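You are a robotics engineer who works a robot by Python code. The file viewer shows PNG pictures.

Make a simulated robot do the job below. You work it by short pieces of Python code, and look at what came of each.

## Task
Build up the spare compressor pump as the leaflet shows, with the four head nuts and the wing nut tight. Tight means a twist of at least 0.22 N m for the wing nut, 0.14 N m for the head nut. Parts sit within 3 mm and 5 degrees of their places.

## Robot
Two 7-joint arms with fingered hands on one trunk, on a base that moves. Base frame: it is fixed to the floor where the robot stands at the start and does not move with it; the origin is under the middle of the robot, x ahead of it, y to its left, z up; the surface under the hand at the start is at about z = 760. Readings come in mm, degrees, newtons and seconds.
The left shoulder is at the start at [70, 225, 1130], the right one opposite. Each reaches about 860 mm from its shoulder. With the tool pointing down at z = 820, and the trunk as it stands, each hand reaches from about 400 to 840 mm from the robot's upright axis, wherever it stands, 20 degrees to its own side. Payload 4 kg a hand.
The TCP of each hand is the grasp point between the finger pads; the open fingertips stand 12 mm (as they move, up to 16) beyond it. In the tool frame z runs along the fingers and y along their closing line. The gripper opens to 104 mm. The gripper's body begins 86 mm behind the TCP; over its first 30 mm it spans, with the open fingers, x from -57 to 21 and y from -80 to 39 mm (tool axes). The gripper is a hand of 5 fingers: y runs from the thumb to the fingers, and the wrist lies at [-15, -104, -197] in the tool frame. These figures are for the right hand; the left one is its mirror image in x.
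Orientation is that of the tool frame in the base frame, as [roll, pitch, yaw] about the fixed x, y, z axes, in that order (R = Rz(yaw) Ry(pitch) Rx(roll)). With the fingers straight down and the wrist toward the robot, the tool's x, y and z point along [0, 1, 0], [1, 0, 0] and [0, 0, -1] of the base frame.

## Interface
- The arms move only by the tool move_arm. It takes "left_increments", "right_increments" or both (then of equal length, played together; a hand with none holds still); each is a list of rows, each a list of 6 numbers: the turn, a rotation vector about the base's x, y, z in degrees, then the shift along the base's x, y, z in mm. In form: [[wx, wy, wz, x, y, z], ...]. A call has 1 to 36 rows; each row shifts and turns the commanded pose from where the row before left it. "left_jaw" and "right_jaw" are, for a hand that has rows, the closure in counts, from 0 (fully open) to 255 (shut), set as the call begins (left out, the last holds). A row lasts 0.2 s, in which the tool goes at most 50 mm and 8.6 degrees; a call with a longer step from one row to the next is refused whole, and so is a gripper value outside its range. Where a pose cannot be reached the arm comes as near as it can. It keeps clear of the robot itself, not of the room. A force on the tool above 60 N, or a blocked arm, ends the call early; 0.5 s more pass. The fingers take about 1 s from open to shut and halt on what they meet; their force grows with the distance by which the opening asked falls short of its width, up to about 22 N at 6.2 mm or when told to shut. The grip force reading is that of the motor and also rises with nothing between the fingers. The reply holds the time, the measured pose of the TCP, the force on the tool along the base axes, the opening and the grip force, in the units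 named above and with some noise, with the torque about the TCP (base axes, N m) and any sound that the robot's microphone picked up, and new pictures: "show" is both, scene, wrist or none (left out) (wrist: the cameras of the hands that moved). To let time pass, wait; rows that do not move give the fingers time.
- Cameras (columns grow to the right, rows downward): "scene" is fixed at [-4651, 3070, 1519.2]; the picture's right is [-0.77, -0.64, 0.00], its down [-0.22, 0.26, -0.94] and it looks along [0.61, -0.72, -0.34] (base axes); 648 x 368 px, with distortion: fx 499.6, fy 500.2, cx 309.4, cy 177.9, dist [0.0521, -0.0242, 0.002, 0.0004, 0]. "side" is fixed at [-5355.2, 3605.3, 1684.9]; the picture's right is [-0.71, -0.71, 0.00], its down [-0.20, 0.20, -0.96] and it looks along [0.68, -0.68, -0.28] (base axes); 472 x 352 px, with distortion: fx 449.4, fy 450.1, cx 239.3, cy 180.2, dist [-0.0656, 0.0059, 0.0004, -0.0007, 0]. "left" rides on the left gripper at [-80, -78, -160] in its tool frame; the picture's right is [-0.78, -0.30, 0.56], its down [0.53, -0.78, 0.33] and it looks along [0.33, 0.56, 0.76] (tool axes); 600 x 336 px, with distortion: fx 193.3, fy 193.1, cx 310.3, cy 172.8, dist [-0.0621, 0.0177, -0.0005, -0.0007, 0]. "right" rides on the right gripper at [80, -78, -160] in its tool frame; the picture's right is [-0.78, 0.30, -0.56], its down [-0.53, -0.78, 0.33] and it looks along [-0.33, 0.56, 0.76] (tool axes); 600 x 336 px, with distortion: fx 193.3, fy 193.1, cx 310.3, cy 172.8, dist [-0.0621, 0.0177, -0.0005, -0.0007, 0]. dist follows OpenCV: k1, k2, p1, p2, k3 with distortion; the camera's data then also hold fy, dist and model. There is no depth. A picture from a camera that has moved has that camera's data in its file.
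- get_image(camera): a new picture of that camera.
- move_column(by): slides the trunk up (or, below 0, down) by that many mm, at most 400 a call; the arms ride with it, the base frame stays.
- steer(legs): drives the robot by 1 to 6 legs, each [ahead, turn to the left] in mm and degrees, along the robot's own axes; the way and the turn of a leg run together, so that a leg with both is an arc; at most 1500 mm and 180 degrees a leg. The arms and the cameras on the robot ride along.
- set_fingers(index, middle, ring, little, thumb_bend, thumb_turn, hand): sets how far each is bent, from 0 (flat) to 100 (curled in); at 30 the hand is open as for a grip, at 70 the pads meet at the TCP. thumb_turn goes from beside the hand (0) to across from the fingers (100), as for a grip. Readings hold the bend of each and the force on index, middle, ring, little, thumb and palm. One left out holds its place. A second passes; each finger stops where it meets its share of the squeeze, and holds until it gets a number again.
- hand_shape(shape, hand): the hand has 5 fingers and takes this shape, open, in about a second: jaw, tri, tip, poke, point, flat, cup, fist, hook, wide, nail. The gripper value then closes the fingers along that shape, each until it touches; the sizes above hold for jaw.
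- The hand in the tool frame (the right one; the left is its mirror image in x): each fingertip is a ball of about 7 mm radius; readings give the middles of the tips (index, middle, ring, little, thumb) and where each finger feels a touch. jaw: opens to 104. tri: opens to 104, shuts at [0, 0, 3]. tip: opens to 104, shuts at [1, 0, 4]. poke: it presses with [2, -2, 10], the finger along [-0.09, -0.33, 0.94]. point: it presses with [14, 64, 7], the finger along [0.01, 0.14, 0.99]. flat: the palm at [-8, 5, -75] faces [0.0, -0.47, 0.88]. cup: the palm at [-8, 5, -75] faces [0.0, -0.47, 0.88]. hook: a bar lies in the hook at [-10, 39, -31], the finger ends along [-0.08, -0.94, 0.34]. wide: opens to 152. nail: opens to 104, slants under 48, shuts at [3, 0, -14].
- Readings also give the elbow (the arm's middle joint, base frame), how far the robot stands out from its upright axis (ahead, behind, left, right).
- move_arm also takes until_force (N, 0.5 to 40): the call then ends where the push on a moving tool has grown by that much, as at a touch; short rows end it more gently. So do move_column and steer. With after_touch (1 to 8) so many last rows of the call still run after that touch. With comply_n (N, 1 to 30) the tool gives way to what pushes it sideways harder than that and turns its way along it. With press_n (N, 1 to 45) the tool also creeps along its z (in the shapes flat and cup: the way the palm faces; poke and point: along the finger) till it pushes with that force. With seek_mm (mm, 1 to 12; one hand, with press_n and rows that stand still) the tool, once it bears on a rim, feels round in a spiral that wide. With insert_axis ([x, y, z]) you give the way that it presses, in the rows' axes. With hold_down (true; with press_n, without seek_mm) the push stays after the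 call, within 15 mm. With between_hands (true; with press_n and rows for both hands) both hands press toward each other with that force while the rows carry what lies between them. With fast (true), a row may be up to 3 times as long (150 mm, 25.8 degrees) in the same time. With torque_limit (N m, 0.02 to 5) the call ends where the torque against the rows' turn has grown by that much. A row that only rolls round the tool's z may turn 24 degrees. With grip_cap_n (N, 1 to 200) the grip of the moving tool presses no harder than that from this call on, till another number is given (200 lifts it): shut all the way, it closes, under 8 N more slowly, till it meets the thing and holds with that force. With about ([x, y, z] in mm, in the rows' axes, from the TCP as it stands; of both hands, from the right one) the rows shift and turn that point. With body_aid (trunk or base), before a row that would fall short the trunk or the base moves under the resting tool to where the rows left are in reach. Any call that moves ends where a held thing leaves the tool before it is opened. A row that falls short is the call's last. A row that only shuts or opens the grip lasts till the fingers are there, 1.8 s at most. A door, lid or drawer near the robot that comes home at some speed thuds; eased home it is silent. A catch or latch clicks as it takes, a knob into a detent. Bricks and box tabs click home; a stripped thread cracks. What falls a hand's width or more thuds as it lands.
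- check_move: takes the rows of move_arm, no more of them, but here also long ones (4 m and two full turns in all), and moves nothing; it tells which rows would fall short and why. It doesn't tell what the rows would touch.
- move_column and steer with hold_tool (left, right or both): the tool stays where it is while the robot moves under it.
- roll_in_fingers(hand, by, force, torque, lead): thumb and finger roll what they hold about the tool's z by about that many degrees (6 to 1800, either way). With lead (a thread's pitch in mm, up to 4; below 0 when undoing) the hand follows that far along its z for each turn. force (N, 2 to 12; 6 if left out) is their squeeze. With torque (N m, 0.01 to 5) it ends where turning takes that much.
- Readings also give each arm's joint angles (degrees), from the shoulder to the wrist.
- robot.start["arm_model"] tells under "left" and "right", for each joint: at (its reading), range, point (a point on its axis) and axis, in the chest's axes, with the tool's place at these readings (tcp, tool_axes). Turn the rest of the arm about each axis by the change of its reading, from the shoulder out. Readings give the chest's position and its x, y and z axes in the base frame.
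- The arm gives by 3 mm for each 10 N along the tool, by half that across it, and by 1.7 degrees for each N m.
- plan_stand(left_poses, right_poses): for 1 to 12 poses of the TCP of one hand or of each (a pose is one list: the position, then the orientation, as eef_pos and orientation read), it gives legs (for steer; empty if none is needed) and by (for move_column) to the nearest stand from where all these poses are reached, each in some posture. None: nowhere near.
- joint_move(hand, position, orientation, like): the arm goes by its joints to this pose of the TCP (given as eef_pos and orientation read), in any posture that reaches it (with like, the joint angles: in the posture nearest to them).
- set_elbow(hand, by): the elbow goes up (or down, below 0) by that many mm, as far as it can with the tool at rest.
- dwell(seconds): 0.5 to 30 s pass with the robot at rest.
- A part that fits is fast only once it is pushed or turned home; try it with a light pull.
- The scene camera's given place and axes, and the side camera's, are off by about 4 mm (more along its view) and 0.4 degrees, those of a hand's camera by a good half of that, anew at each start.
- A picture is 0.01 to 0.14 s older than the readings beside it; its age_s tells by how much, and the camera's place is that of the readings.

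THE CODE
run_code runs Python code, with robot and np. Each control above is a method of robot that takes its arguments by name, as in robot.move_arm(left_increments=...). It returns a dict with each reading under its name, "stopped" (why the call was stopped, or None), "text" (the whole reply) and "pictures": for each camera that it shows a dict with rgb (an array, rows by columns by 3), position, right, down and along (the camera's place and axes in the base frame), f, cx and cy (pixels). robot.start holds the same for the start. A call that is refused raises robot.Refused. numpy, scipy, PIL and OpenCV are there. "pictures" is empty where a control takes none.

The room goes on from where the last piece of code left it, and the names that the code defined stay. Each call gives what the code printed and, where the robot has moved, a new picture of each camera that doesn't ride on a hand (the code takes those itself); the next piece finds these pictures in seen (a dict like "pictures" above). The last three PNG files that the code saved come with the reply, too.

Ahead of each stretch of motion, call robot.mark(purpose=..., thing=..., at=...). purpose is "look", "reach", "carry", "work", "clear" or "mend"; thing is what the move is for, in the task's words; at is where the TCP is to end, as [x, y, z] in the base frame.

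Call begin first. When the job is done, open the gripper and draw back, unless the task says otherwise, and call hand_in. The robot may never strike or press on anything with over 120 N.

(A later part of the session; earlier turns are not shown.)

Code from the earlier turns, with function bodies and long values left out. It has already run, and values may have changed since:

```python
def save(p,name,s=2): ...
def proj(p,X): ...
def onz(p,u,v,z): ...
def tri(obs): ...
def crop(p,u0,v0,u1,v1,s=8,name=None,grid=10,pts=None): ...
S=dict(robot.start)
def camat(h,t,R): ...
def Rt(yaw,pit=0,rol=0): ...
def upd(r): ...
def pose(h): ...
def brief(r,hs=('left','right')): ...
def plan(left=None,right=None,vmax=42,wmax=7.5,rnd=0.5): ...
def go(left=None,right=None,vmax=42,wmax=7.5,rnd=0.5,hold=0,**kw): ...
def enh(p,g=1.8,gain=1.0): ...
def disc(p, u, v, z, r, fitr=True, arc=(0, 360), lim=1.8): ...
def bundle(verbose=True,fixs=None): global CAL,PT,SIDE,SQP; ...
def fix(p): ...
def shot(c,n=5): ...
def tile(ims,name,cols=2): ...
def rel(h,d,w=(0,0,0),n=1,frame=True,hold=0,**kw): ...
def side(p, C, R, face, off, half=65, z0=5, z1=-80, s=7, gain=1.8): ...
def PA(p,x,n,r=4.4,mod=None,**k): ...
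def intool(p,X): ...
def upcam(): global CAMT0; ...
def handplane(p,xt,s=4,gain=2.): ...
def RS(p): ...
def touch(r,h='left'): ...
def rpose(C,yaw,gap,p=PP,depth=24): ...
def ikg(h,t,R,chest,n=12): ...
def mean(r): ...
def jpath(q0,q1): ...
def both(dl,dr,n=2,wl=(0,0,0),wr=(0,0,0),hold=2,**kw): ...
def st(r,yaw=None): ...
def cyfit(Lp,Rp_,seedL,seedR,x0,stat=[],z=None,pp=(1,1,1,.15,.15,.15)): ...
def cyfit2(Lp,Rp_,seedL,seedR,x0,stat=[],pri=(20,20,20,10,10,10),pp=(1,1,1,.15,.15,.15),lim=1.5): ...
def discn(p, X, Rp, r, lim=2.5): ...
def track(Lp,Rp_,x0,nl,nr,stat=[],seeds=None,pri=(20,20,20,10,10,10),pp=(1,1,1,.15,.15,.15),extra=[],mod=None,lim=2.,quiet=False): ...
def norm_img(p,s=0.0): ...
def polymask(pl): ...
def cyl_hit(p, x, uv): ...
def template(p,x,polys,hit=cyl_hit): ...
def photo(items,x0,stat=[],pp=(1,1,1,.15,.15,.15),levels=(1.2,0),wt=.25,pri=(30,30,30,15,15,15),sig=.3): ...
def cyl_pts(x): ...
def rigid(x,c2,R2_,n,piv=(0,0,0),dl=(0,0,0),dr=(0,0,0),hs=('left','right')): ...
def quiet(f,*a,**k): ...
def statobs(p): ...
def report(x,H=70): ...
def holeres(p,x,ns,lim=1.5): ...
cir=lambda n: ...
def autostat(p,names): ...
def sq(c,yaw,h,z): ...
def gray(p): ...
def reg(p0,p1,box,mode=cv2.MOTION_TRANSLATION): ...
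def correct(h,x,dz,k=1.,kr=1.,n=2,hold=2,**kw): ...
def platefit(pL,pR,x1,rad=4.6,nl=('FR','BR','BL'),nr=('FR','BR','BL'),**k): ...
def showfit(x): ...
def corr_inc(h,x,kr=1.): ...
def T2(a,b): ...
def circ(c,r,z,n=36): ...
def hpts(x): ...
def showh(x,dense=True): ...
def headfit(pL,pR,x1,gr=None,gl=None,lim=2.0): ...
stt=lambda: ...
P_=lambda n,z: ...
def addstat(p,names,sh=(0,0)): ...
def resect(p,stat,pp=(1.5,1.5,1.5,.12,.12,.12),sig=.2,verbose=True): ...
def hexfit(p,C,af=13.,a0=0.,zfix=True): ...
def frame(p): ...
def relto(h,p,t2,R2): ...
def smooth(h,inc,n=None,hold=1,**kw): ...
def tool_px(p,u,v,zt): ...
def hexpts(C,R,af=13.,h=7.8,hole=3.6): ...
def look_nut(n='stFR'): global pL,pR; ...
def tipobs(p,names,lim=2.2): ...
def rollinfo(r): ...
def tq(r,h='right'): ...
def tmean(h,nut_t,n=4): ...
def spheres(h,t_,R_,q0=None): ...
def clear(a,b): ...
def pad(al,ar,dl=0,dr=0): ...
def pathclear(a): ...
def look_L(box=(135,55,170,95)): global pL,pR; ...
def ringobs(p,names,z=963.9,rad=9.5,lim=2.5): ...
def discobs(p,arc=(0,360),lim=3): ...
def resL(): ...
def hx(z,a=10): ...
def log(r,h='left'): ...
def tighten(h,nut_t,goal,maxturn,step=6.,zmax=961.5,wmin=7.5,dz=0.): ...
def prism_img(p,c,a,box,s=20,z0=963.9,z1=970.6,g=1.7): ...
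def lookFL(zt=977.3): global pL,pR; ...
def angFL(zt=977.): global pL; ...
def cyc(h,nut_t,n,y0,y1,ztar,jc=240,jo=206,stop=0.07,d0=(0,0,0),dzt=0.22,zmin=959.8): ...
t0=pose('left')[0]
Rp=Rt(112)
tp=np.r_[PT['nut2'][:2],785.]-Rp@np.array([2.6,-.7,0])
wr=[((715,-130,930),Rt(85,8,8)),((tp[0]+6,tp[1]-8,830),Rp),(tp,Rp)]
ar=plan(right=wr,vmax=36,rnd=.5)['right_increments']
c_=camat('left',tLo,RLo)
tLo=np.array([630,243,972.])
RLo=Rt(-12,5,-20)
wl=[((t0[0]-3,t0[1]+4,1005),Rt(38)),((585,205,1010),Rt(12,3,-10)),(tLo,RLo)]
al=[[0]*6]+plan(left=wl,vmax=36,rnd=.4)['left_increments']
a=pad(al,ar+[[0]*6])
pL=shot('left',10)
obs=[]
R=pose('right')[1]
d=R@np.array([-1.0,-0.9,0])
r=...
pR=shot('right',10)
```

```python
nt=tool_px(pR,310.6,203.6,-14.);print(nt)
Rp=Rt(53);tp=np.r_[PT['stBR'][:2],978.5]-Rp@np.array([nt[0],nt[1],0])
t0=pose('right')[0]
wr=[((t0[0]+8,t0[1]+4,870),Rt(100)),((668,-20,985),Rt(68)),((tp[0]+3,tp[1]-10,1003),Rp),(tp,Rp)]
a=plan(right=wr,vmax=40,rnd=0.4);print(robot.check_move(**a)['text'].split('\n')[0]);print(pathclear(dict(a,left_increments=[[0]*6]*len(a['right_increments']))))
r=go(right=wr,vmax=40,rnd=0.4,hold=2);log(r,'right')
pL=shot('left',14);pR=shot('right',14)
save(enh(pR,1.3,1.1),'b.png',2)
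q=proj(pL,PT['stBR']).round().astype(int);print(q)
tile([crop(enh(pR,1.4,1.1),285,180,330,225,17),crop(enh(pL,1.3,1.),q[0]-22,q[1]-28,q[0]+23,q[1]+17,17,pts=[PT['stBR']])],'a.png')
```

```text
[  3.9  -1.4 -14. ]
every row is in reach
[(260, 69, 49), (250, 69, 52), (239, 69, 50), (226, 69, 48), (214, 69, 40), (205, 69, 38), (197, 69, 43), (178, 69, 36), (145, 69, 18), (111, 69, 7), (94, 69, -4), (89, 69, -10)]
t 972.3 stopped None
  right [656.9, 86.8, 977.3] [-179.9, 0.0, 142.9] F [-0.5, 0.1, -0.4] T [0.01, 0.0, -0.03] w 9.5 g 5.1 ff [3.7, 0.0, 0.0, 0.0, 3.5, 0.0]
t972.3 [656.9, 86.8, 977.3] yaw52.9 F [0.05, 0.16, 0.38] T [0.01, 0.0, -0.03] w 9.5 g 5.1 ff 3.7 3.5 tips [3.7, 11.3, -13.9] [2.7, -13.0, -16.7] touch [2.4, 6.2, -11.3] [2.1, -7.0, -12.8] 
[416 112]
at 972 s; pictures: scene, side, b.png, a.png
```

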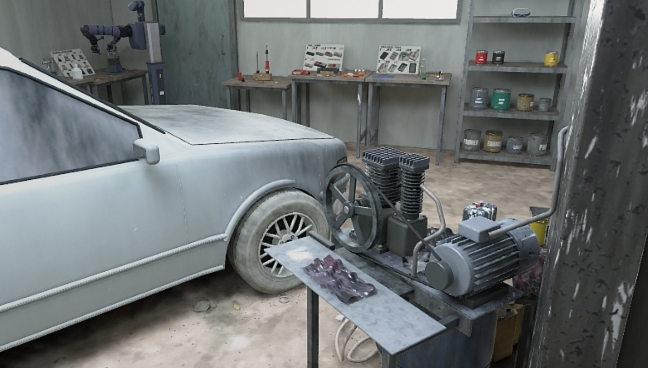

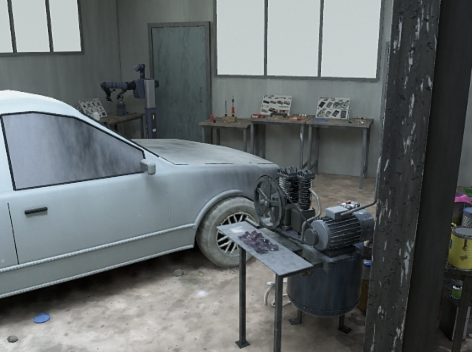

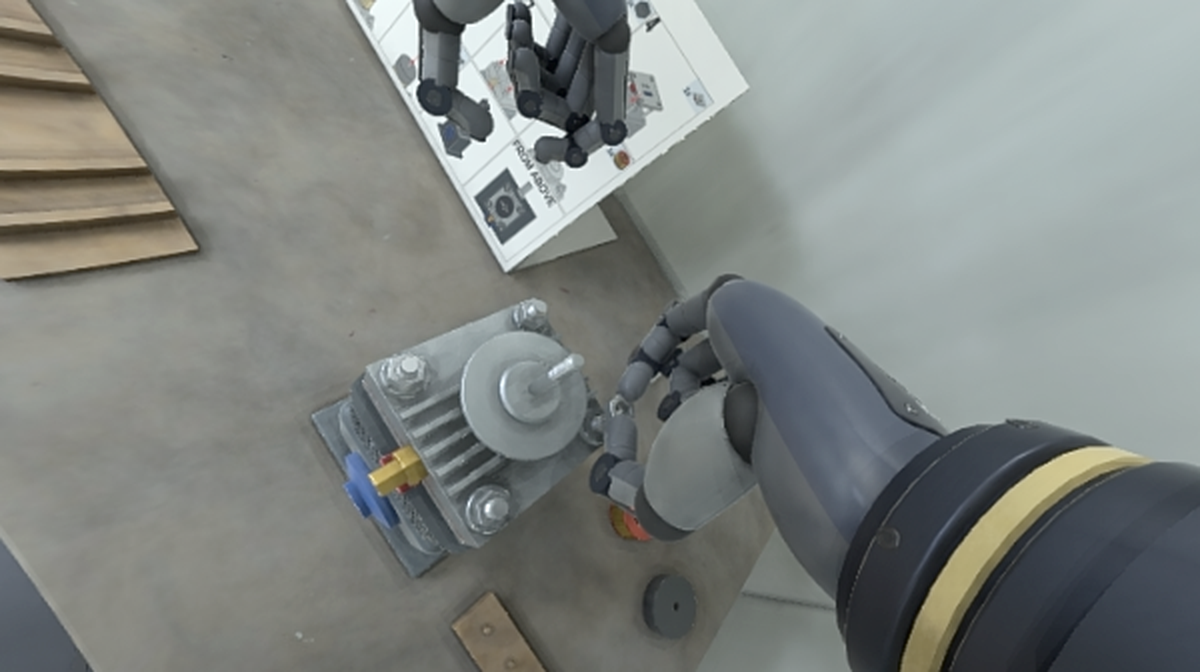

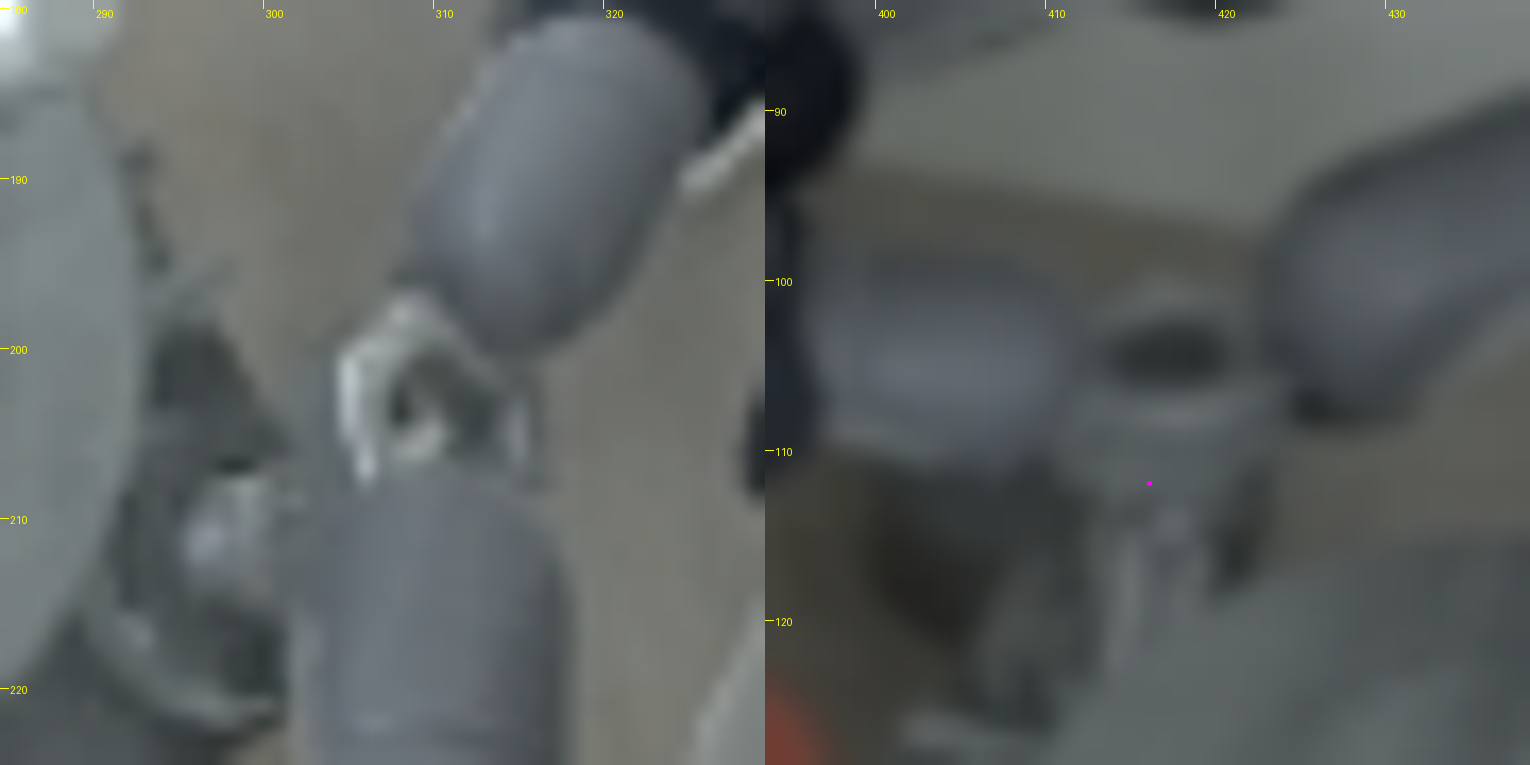

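```python
def resR(): return resect(pR,discobs(pR)*2+tipobs(pR,['cst','stFL','stFR','stBL'],lim=3))
def resLo(): return resect(pL,discobs(pL)*2+tipobs(pL,['cst','stFL','stFR','stBL'],lim=3))
resR();resLo()
X,e=tri([(pR,310.7,203.6),(pL,417.2,104.3)]);print(X,e,X-PT['stBR'],intool(pR,X)[0])
print(intool(pR,PT['stBR'])[:2],proj(pL,PT['stBR']))
tile([prism_img(pR,X,53,(290,188,326,222),20,X[2]-6.7,X[2]),prism_img(pL,X,53,(400,92,436,126),20,X[2]-6.7,X[2]),crop(enh(pR,1.3,1.),180,140,320,275,5,pts=[PT[k] for k in ('cst','stFL','stFR','stBL','stBR','disc')]),crop(enh(pL,1.3,1.),370,85,510,220,5,pts=[PT[k] for k in ('cst','stFL','stFR','stBL','stBR','disc')])],'a.png')
```

```text
resect [0.1, -0.53, -0.71, 0.03, -0.01, 0.07] disc(0.1,-0.2) disc(0.1,-0.2) cst(0.1,0.2) stFL(-0.8,0.1) stFR(-0.1,-0.2) stBL(0.1,0.3)
resect [1.18, -0.08, 1.51, 0.04, -0.16, -0.07] disc(-0.7,-0.5) disc(-0.7,-0.5) cst(0.4,0.6) stFL(1.0,0.3) stFR(-0.2,-0.0) stBL(0.2,-0.1)
[653.4  88.7 990.3] [[-0.3, 0.1], [-0.1, -0.2]] [-1.2  2.9 12.9] [  4.4  -1.9 -14.7]
(array([ 1.7, -3.5, -1.8]), array([658.1,  87.6, 975.6])) [416.5 111.8]
at 972 s; pictures: a.png
```

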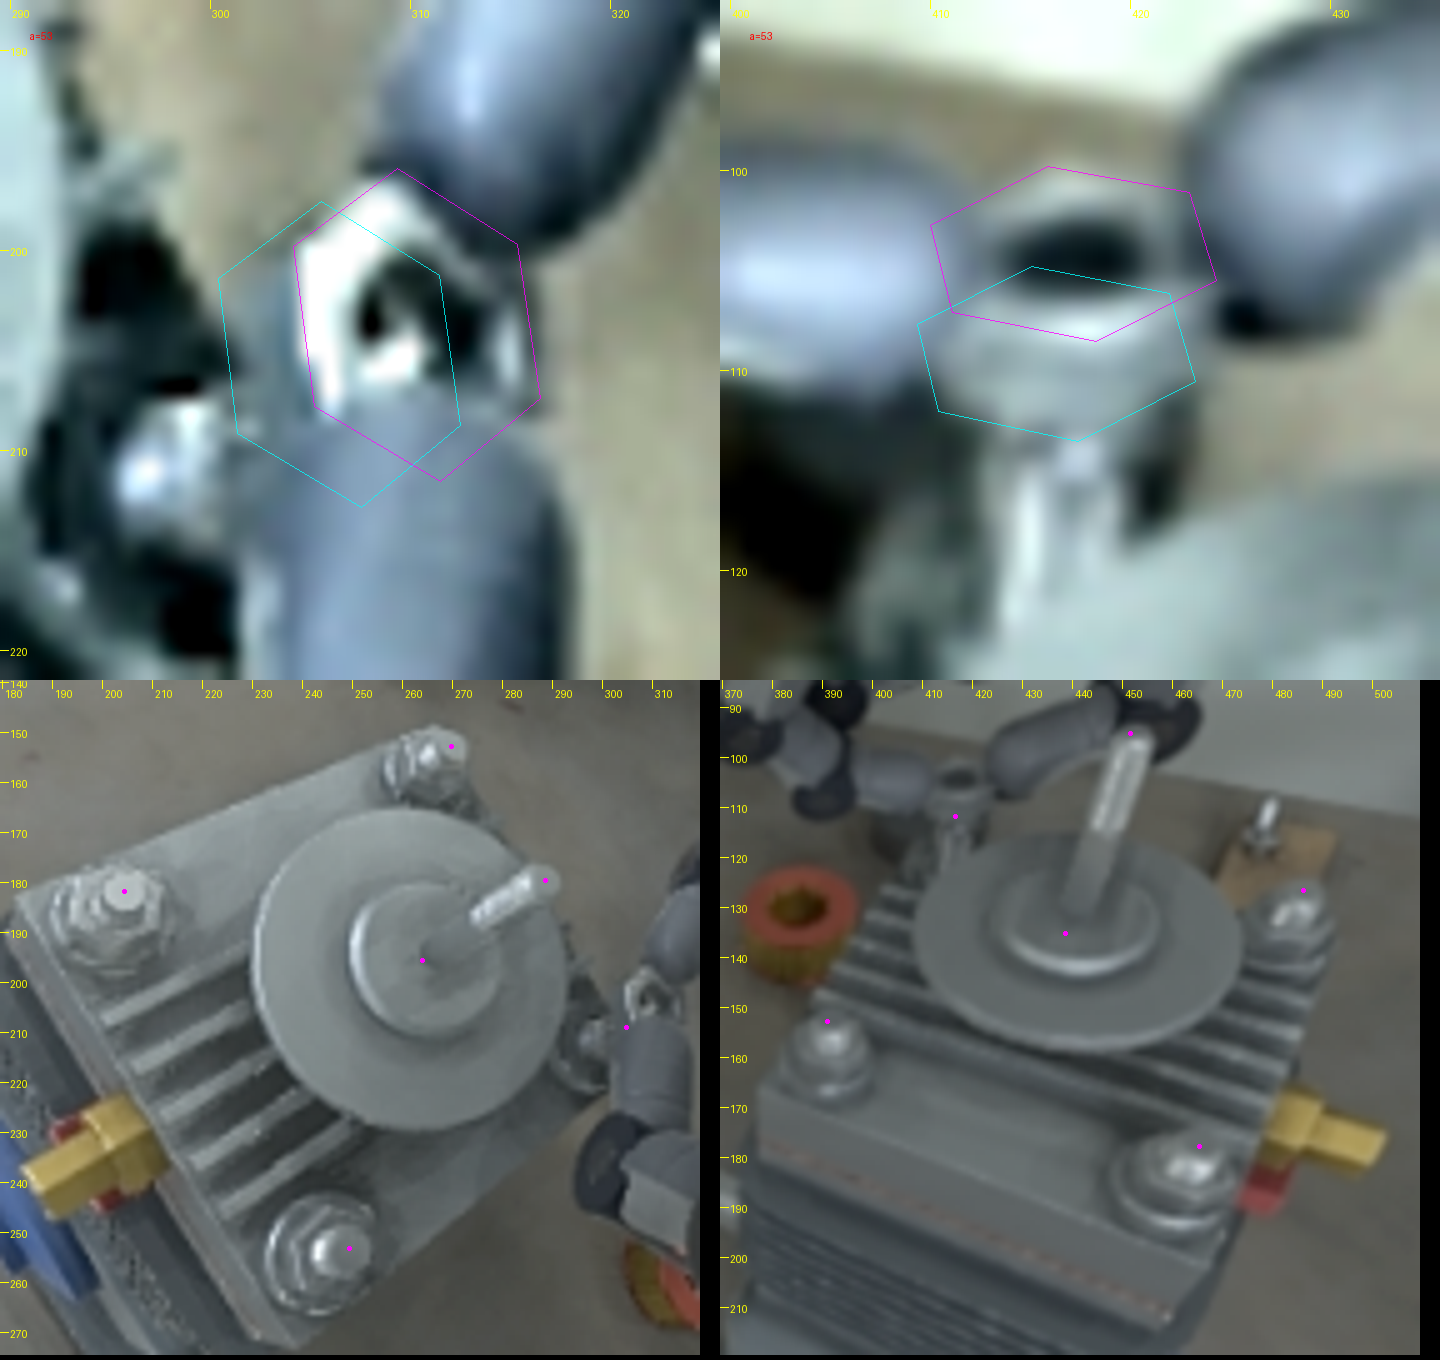

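```python
r=upd(robot.move_arm(right_increments=[[0,0,0,.45,-1.45,-1.2],[0,0,0,.45,-1.45,-1.8]]));log(r,'right')
r=upd(robot.move_arm(right_increments=[[0]*6]*10,press_n=2.5));log(r,'right')
def lookBR(zt=977.3):
    global pL,pR
    pL=shot('left',14);pR=shot('right',14);resR();resLo();print(intool(pR,PT['stBR'])[:2])
    hf=hexfit(pR,np.r_[PT['stBR'][:2],zt],a0=53);print(hf)
    tile([crop(enh(pR,1.3,1.),294,188,324,216,22),prism_img(pR,PT['stBR'],hf[2],(294,188,324,216),22,zt-6.7,zt),crop(enh(pL,1.3,1.1),402,100,432,128,22),prism_img(pL,PT['stBR'],hf[2],(402,100,432,128),22,zt-6.7,zt)],'a.png',2)
    return hf
lookBR()
```

```text
t973.0 [658.1, 83.6, 974.0] yaw52.9 F [0.2, 0.7, -0.5] T [-0.01, 0.01, -0.01] w 9.5 g 5.2 ff 3.8 3.6 tips [3.7, 11.3, -13.9] [2.7, -13.0, -16.7] touch [1.8, 5.1, -10.8] [2.4, -7.7, -12.4] 
t975.2 [660.4, 83.3, 967.6] yaw52.9 F [0.91, 0.38, 1.02] T [0.01, 0.01, 0.02] w 8.3 g 4.7 ff 5.6 4.5 tips [3.6, 10.5, -14.2] [3.0, -12.6, -14.5] touch [1.8, 5.4, -8.4] [1.8, -7.2, -7.9] 
resect [1.05, -0.96, -1.98, 0.11, -0.01, -0.02] disc(-0.0,-0.3) disc(-0.0,-0.3) cst(-0.0,0.5) stFL(-0.7,-0.1) stFR(1.4,0.0) stBL(0.2,0.1)
resect [-0.78, -0.6, -1.38, -0.09, -0.19, -0.03] disc(-0.5,-0.1) disc(-0.5,-0.1) cst(0.2,-1.1) stFL(0.8,0.2) stFR(-0.8,0.5) stBL(1.0,0.1)
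(array([ 5.1, -1.7, -9.7]), array([659.7,  84.1, 967.7]))
[-0.2  0.4 63.7 12.1]
at 975 s; pictures: scene, side, a.png
```

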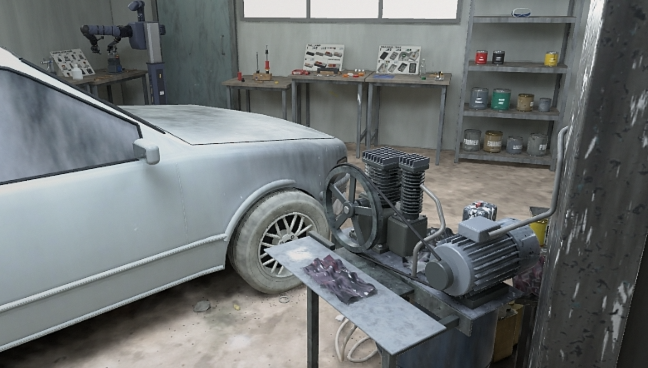

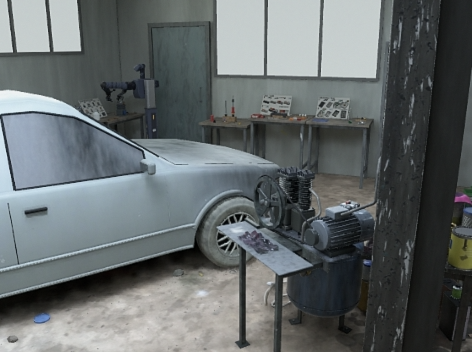

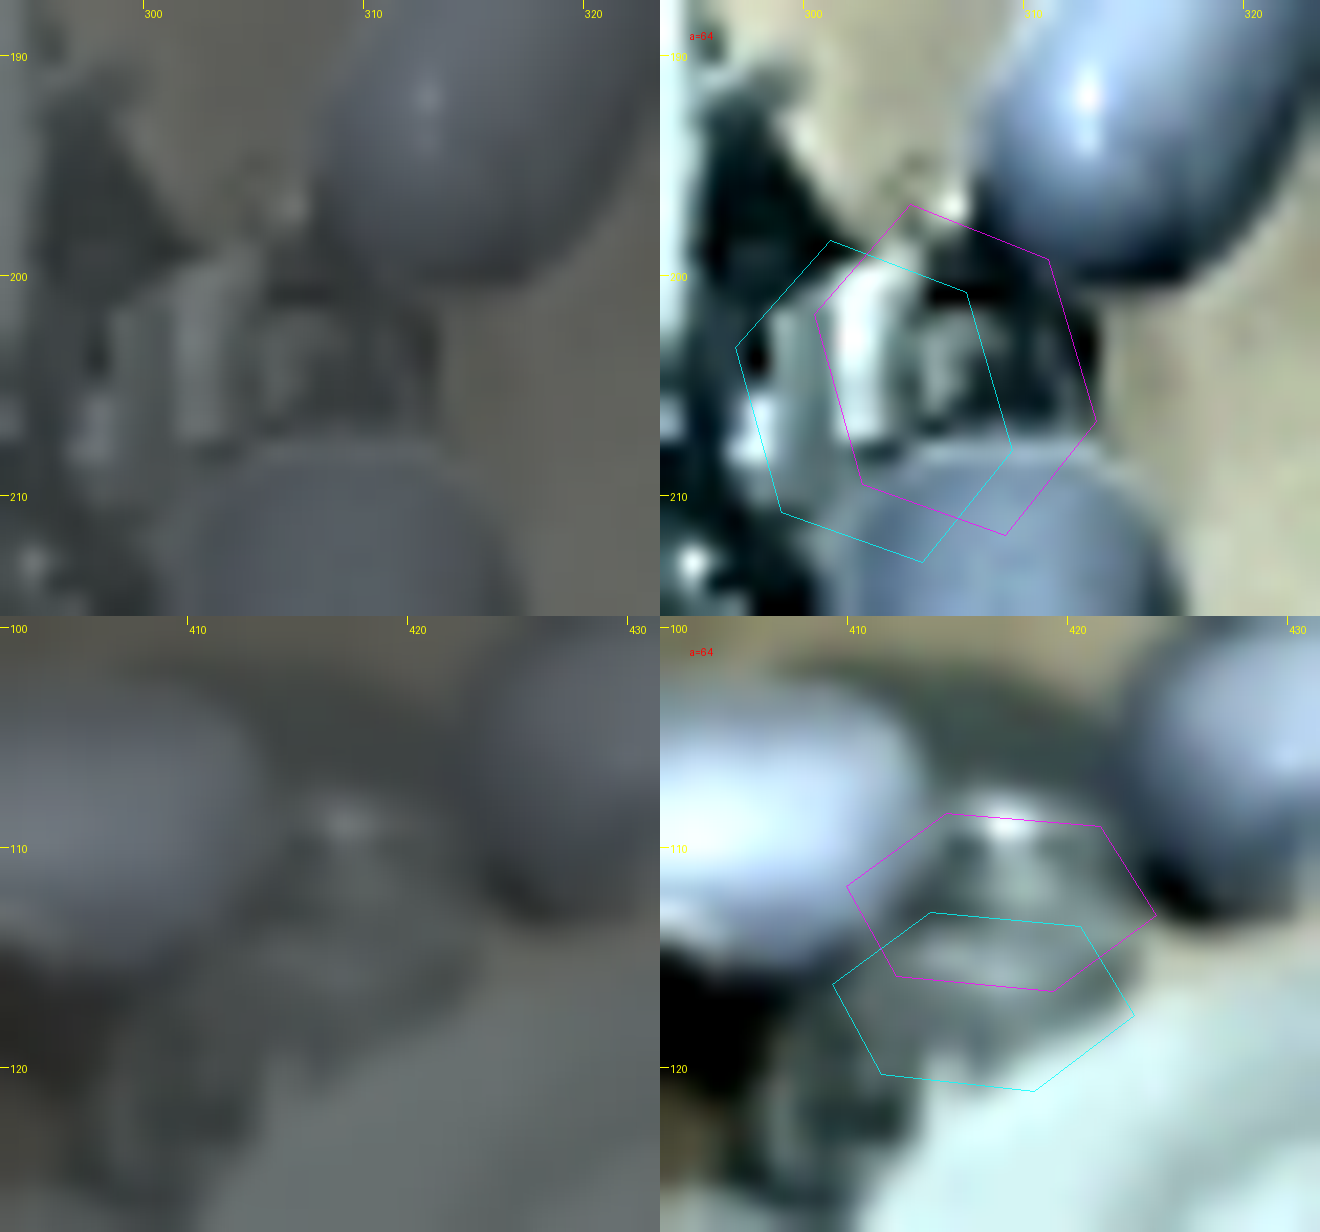

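```python
robot.mark(purpose='work',thing='head nut',at=[658,84,960])
d=pose('right')[1]@np.array([1.6,-0.7,0]);d[2]=-2.4
r=upd(robot.move_arm(right_increments=[np.r_[0,0,0,d/2].round(3).tolist()]*2+[[0]*6]*2));log(r,'right')
r=upd(robot.roll_in_fingers(hand='right',by=400,force=6,lead=1.3));rollinfo(r);log(r,'right')
lookBR(976.)
```

```text
t976.1 [659.9, 83.2, 967.1] yaw53.0 F [4.62, -0.01, 5.41] T [0.04, 0.05, -0.01] w 8.9 g 5.4 ff 7.8 4.6 tips [4.5, 10.6, -14.0] [3.0, -12.6, -14.5] touch [1.8, 5.3, -8.0] [2.6, -7.3, -7.9] 
time: 996.6
fingers rolled: 398.0
strokes: 10
t996.6 [656.8, 83.9, 963.7] yaw53.0 F [0.8, 0.3, -0.2] T [-0.01, 0.01, -0.03] w 16.5 g 0.0 ff 0.0 0.0 tips [7.0, 15.4, -14.2] [-1.4, -14.7, -14.8] touch None None 
resect [-0.01, -0.4, 1.08, 0.12, -0.08, -0.09] disc(-0.2,-0.4) disc(-0.2,-0.4) cst(0.0,0.4) stFL(0.1,-0.0) stFR(2.5,0.3) stBL(-0.2,-0.0)
resect [-0.75, -0.5, -1.31, -0.1, -0.18, -0.04] disc(-0.4,-0.1) disc(-0.4,-0.1) cst(0.2,-1.2) stFL(0.8,0.2) stFR(-1.1,0.5) stBL(0.9,0.2)
(array([  3.3,  -1.1, -16.1]), array([657.9,  84.7, 961.3]))
[-0.  -0.3 25.2 13.1]
at 997 s; pictures: scene, side, a.png
```

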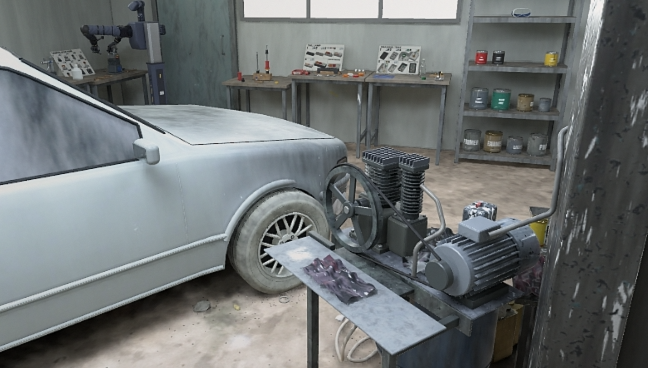

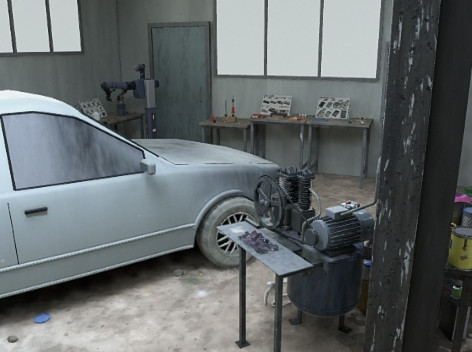

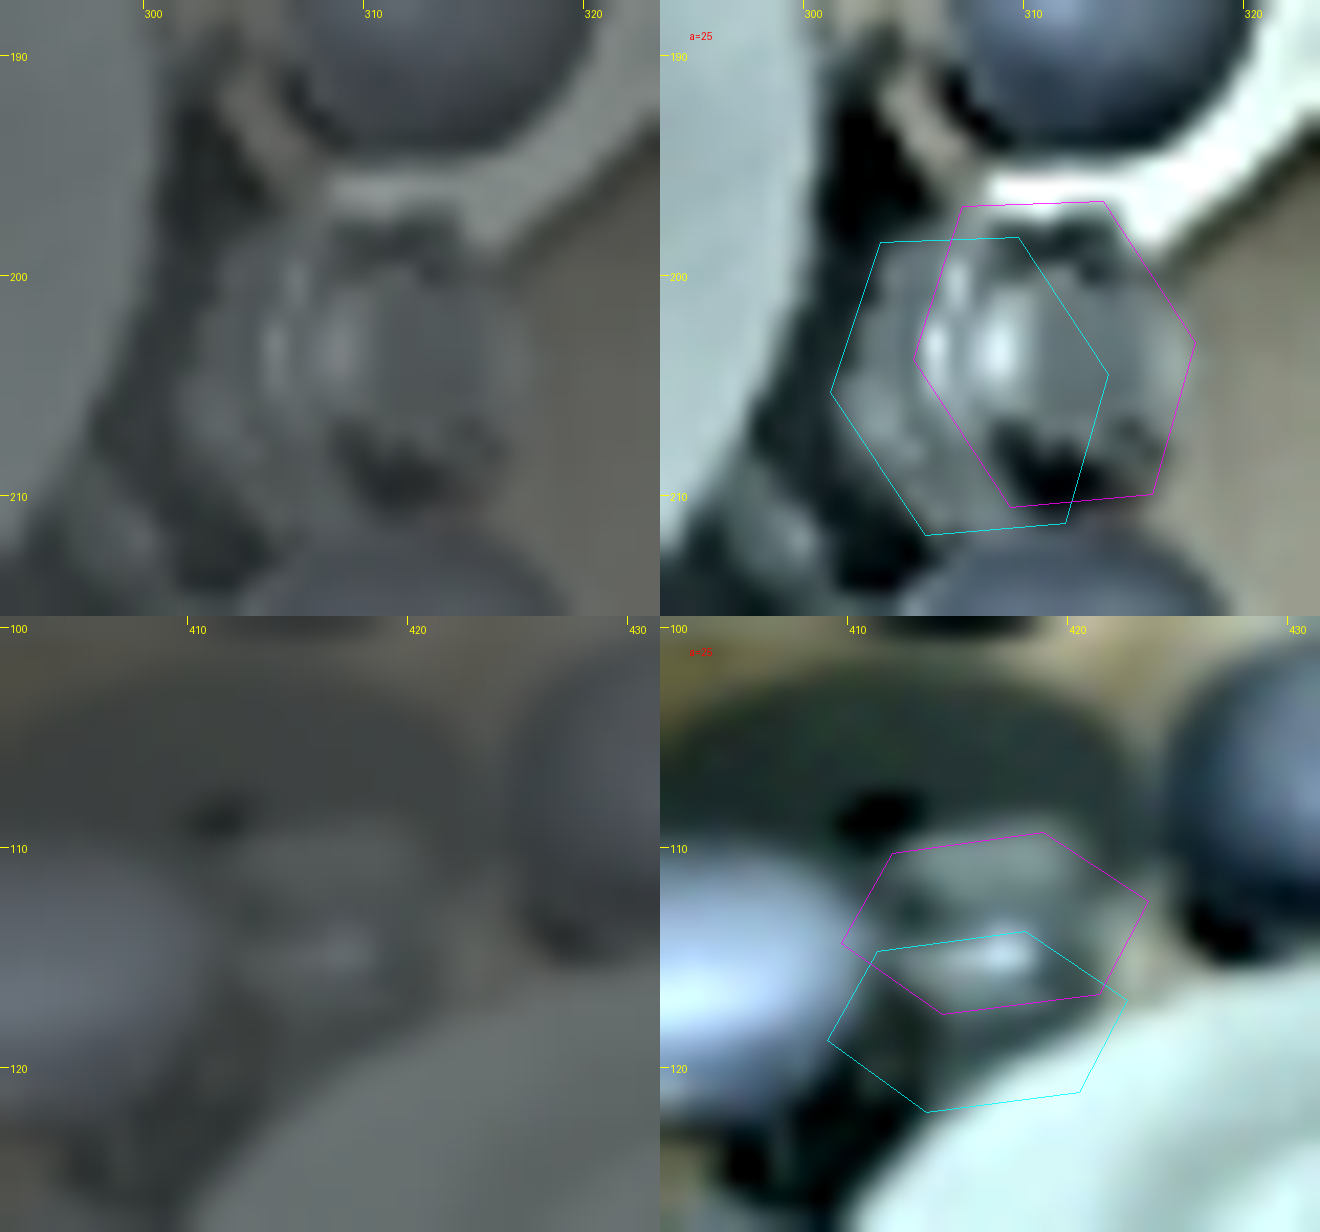

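```python
r=upd(robot.roll_in_fingers(hand='right',by=640,force=6,lead=1.25));rollinfo(r);log(r,'right')
lookBR(973.5)
```

```text
time: 1032.7
fingers rolled: 643.0
strokes: 17
t1032.7 [656.7, 84.3, 961.3] yaw53.0 F [0.88, 0.39, 1.17] T [0.0, 0.02, 0.01] w 17.8 g 0.0 ff 0.0 0.1 tips [7.8, 16.8, -13.8] [-0.3, -14.6, -15.6] touch None None 
resect [1.51, 0.35, -0.21, 0.03, -0.05, 0.07] disc(-1.0,-0.1) disc(-1.0,-0.1) cst(0.3,0.3) stFL(-0.2,-0.2) stFR(1.1,-0.1) stBL(0.4,0.3)
resect [-0.61, -0.51, -1.46, -0.09, -0.19, -0.03] disc(-0.5,-0.1) disc(-0.5,-0.1) cst(0.2,-1.0) stFL(0.6,0.2) stFR(-1.0,0.7) stBL(0.7,0.2)
(array([  3.1,  -0.5, -17.6]), array([657.3,  84.3, 959.7]))
[-0.7 -0.5 82.3 13.1]
at 1033 s; pictures: scene, side, a.png
```

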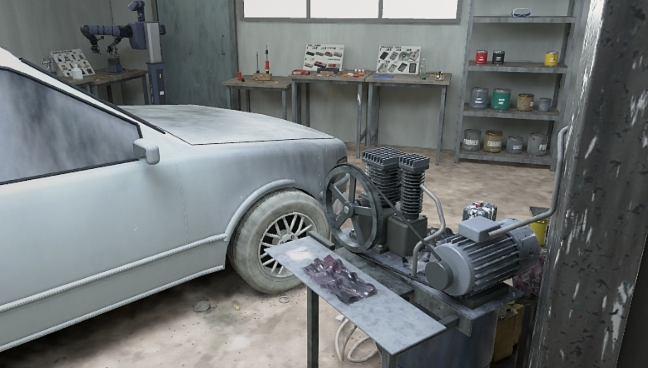

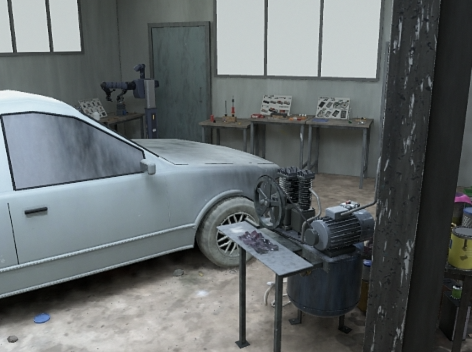

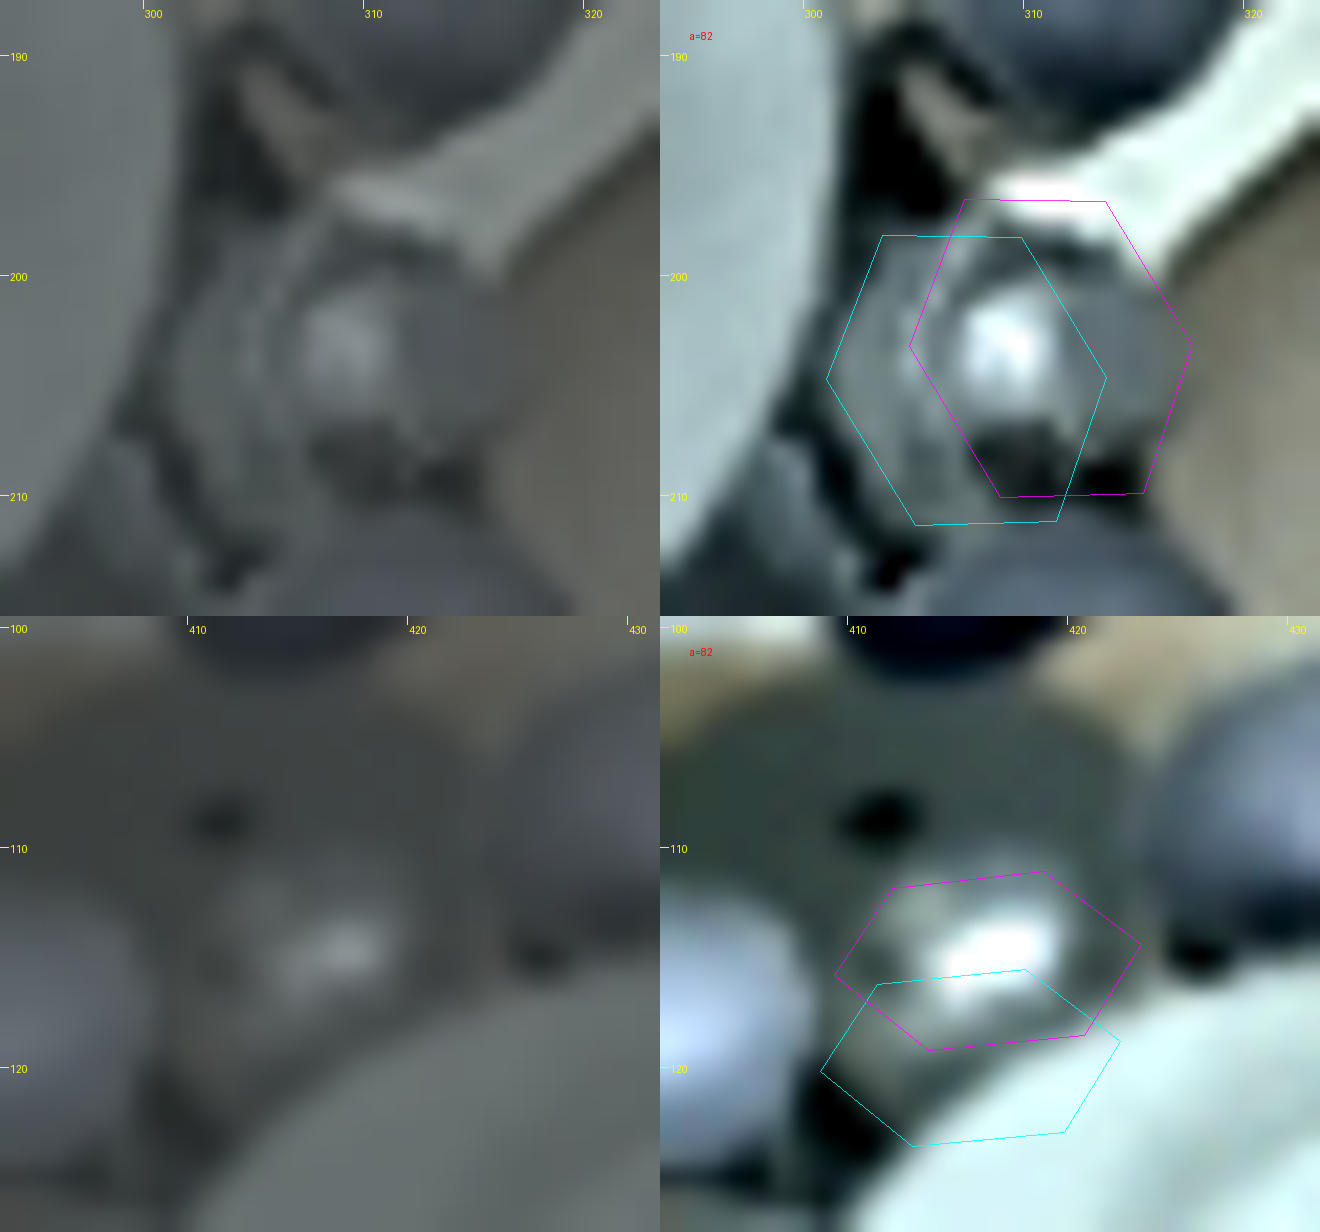

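```python
r=upd(robot.roll_in_fingers(hand='right',by=310,force=6,lead=1.9));rollinfo(r);log(r,'right')
hfBR=lookBR(970.6)
```

```text
time: 1055.1
fingers rolled: 309.0
strokes: 10
t1055.1 [657.1, 84.8, 961.3] yaw53.0 F [0.9, 0.91, 1.11] T [-0.01, -0.02, 0.01] w 16.1 g 0.1 ff 0.0 0.0 tips [8.5, 15.8, -13.1] [-2.7, -14.8, -15.1] touch None None 
resect [0.23, -0.7, -0.1, 0.11, -0.01, -0.08] disc(-0.1,-0.5) disc(-0.1,-0.5) cst(0.0,0.3) stFL(-0.5,0.1) stFR(0.6,-0.0) stBL(0.2,0.1)
resect [-0.44, -0.51, -1.1, -0.09, -0.19, -0.02] disc(-0.7,-0.1) disc(-0.7,-0.1) cst(0.3,-1.2) stFL(0.8,0.1) stFR(-0.8,0.4) stBL(0.7,0.1)
(array([  2.8,  -1.2, -18.8]), array([657.6,  85. , 958.6]))
[ 0.8 -0.1 36.1 13.5]
at 1055 s; pictures: scene, side, a.png
```

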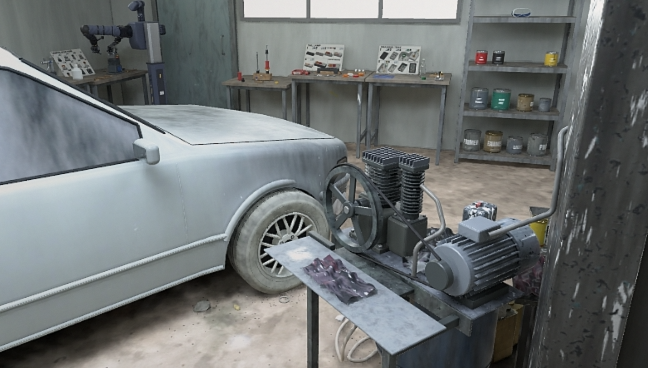

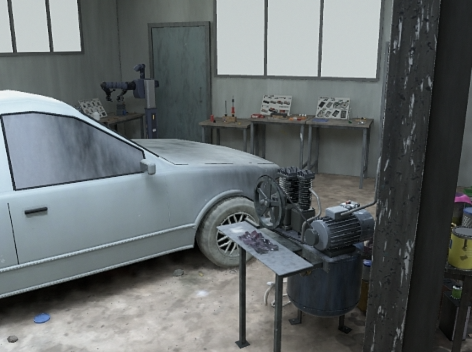

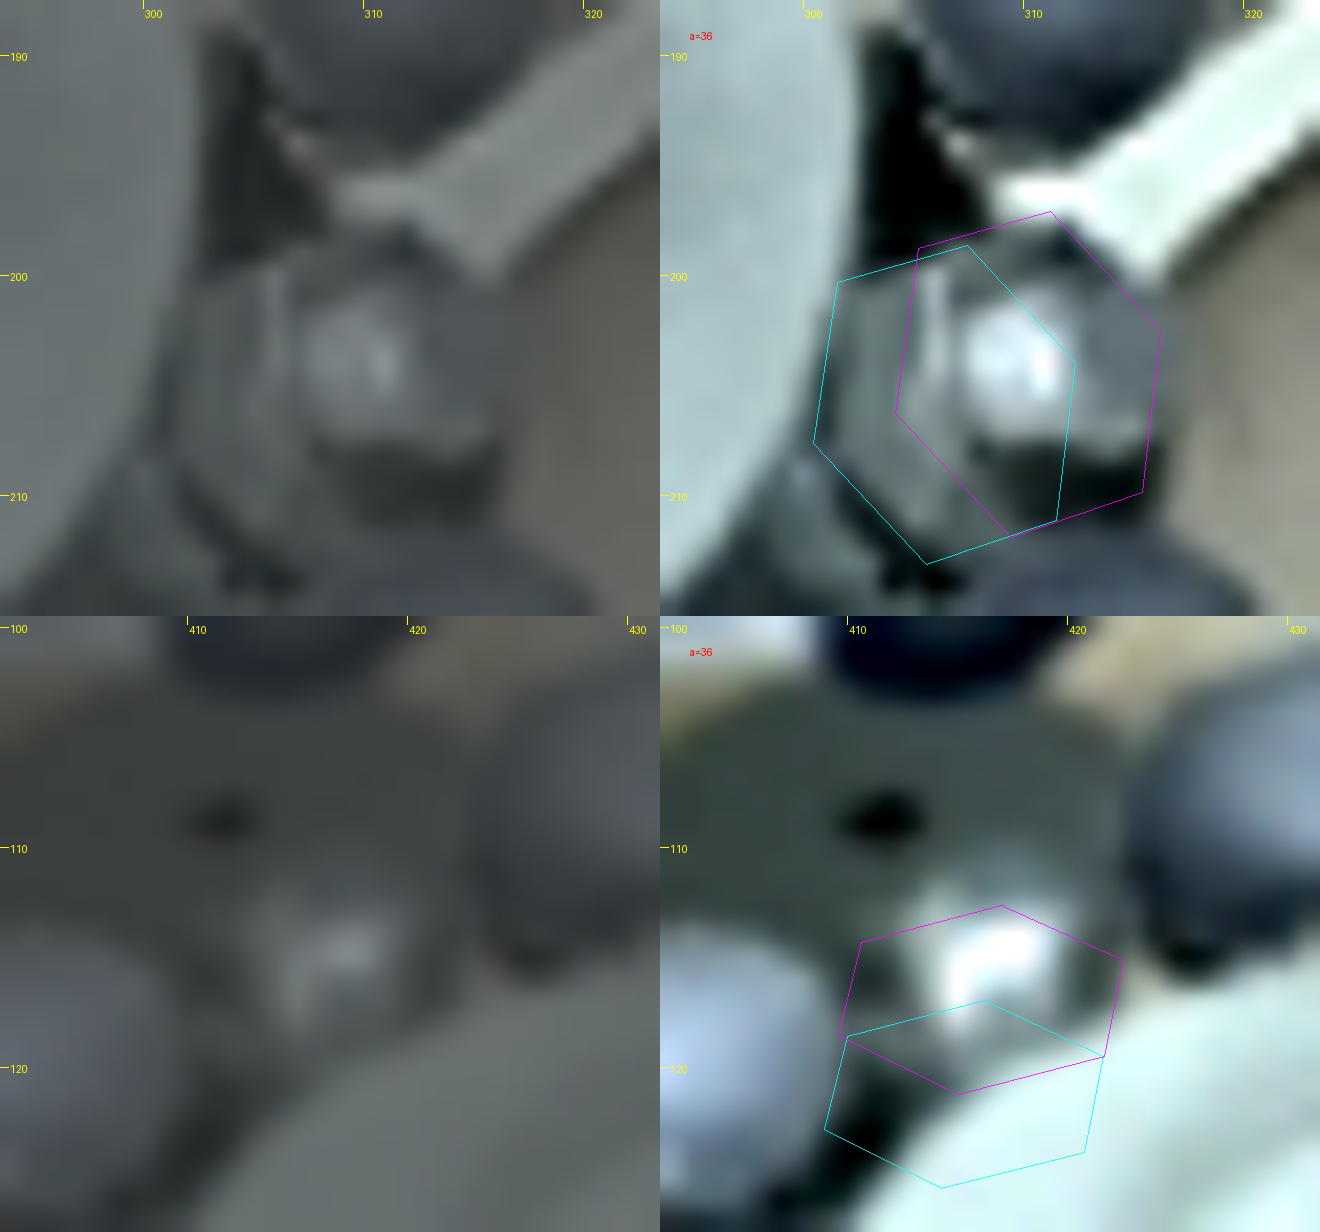

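```python
nutR=np.array([3.1,-0.9,-10.])
def yawof(h): return (S[h+'_orientation'][2]-90+180)%360-180
def cyc(h,nut_t,n,y0,y1,ztar,jc=240,jo=206,stop=0.07,d0=(0,0,0),dzt=0.22,zmin=959.8):
    for i in range(n):
        y=yawof(h)
        R=pose(h)[1];ab=(R@nut_t).round(2).tolist();k=int(np.ceil((y0-y)/8.4));d=np.array(d0,float)*(i==0)
        r=upd(robot.move_arm(**{h+'_increments':[[0]*6]+[np.r_[0,0,(y0-y)/k,d/k].round(4).tolist()]*k,h+'_jaw':jo},about=ab))
        z0=r[h+'_eef_pos'][2];dz=float(np.clip(0.7*(max(ztar-i*dzt,zmin)-z0),-2,0.5));f0=r[h+'_contact_force']
        R=pose(h)[1];ab=(R@nut_t).round(2).tolist();k=int(np.ceil((y0-y1)/8.4))
        r=upd(robot.move_arm(**{h+'_increments':[[0,0,0,0,0,dz]]+[[0,0,-(y0-y1)/k,0,0,-dzt/k]]*k,h+'_jaw':jc},about=ab,grip_cap_n=200))
        bad=r['stopped'] or r[h+'_torque'][2]>stop or not 7<r[h+'_grip_width']<13.5 or np.linalg.norm(r[h+'_contact_force'])>9
        print(z0,f0,end=' ');log(r,h)
        if bad: print('stop at',i);return False
    return True
ok=cyc('right',nutR,1,94,46,960.3,stop=0.05)
hfBR=lookBR(970.6)
```

```text
960.2 [-0.7, -0.6, 0.2] t1059.3 [658.0, 82.9, 964.5] yaw45.9 F [3.1, 3.0, 5.0] T [0.01, 0.04, -0.06] w 5.8 g 0.7 ff 2.1 0.1 tips [3.2, 8.2, -13.4] [1.9, -12.1, -15.8] touch [4.1, 3.2, -11.7] None 
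stop at 0
resect [-0.55, -0.3, 0.92, 0.06, 0.0, -0.05] disc(-0.0,-0.4) disc(-0.0,-0.4) cst(-0.1,0.1) stFL(0.3,0.0) stFR(0.1,0.6) stBL(-0.1,-0.0)
resect [-0.64, -0.49, -0.98, -0.1, -0.18, -0.03] disc(-0.5,-0.1) disc(-0.5,-0.1) cst(0.1,-1.4) stFL(1.0,0.1) stFR(-0.6,0.4) stBL(1.0,0.1)
(array([  4.6,  -2.6, -16.3]), array([659.8,  84.6, 961. ]))
[ 0.2  0.4 23.1 15.2]
at 1059 s; pictures: scene, side, a.png
```

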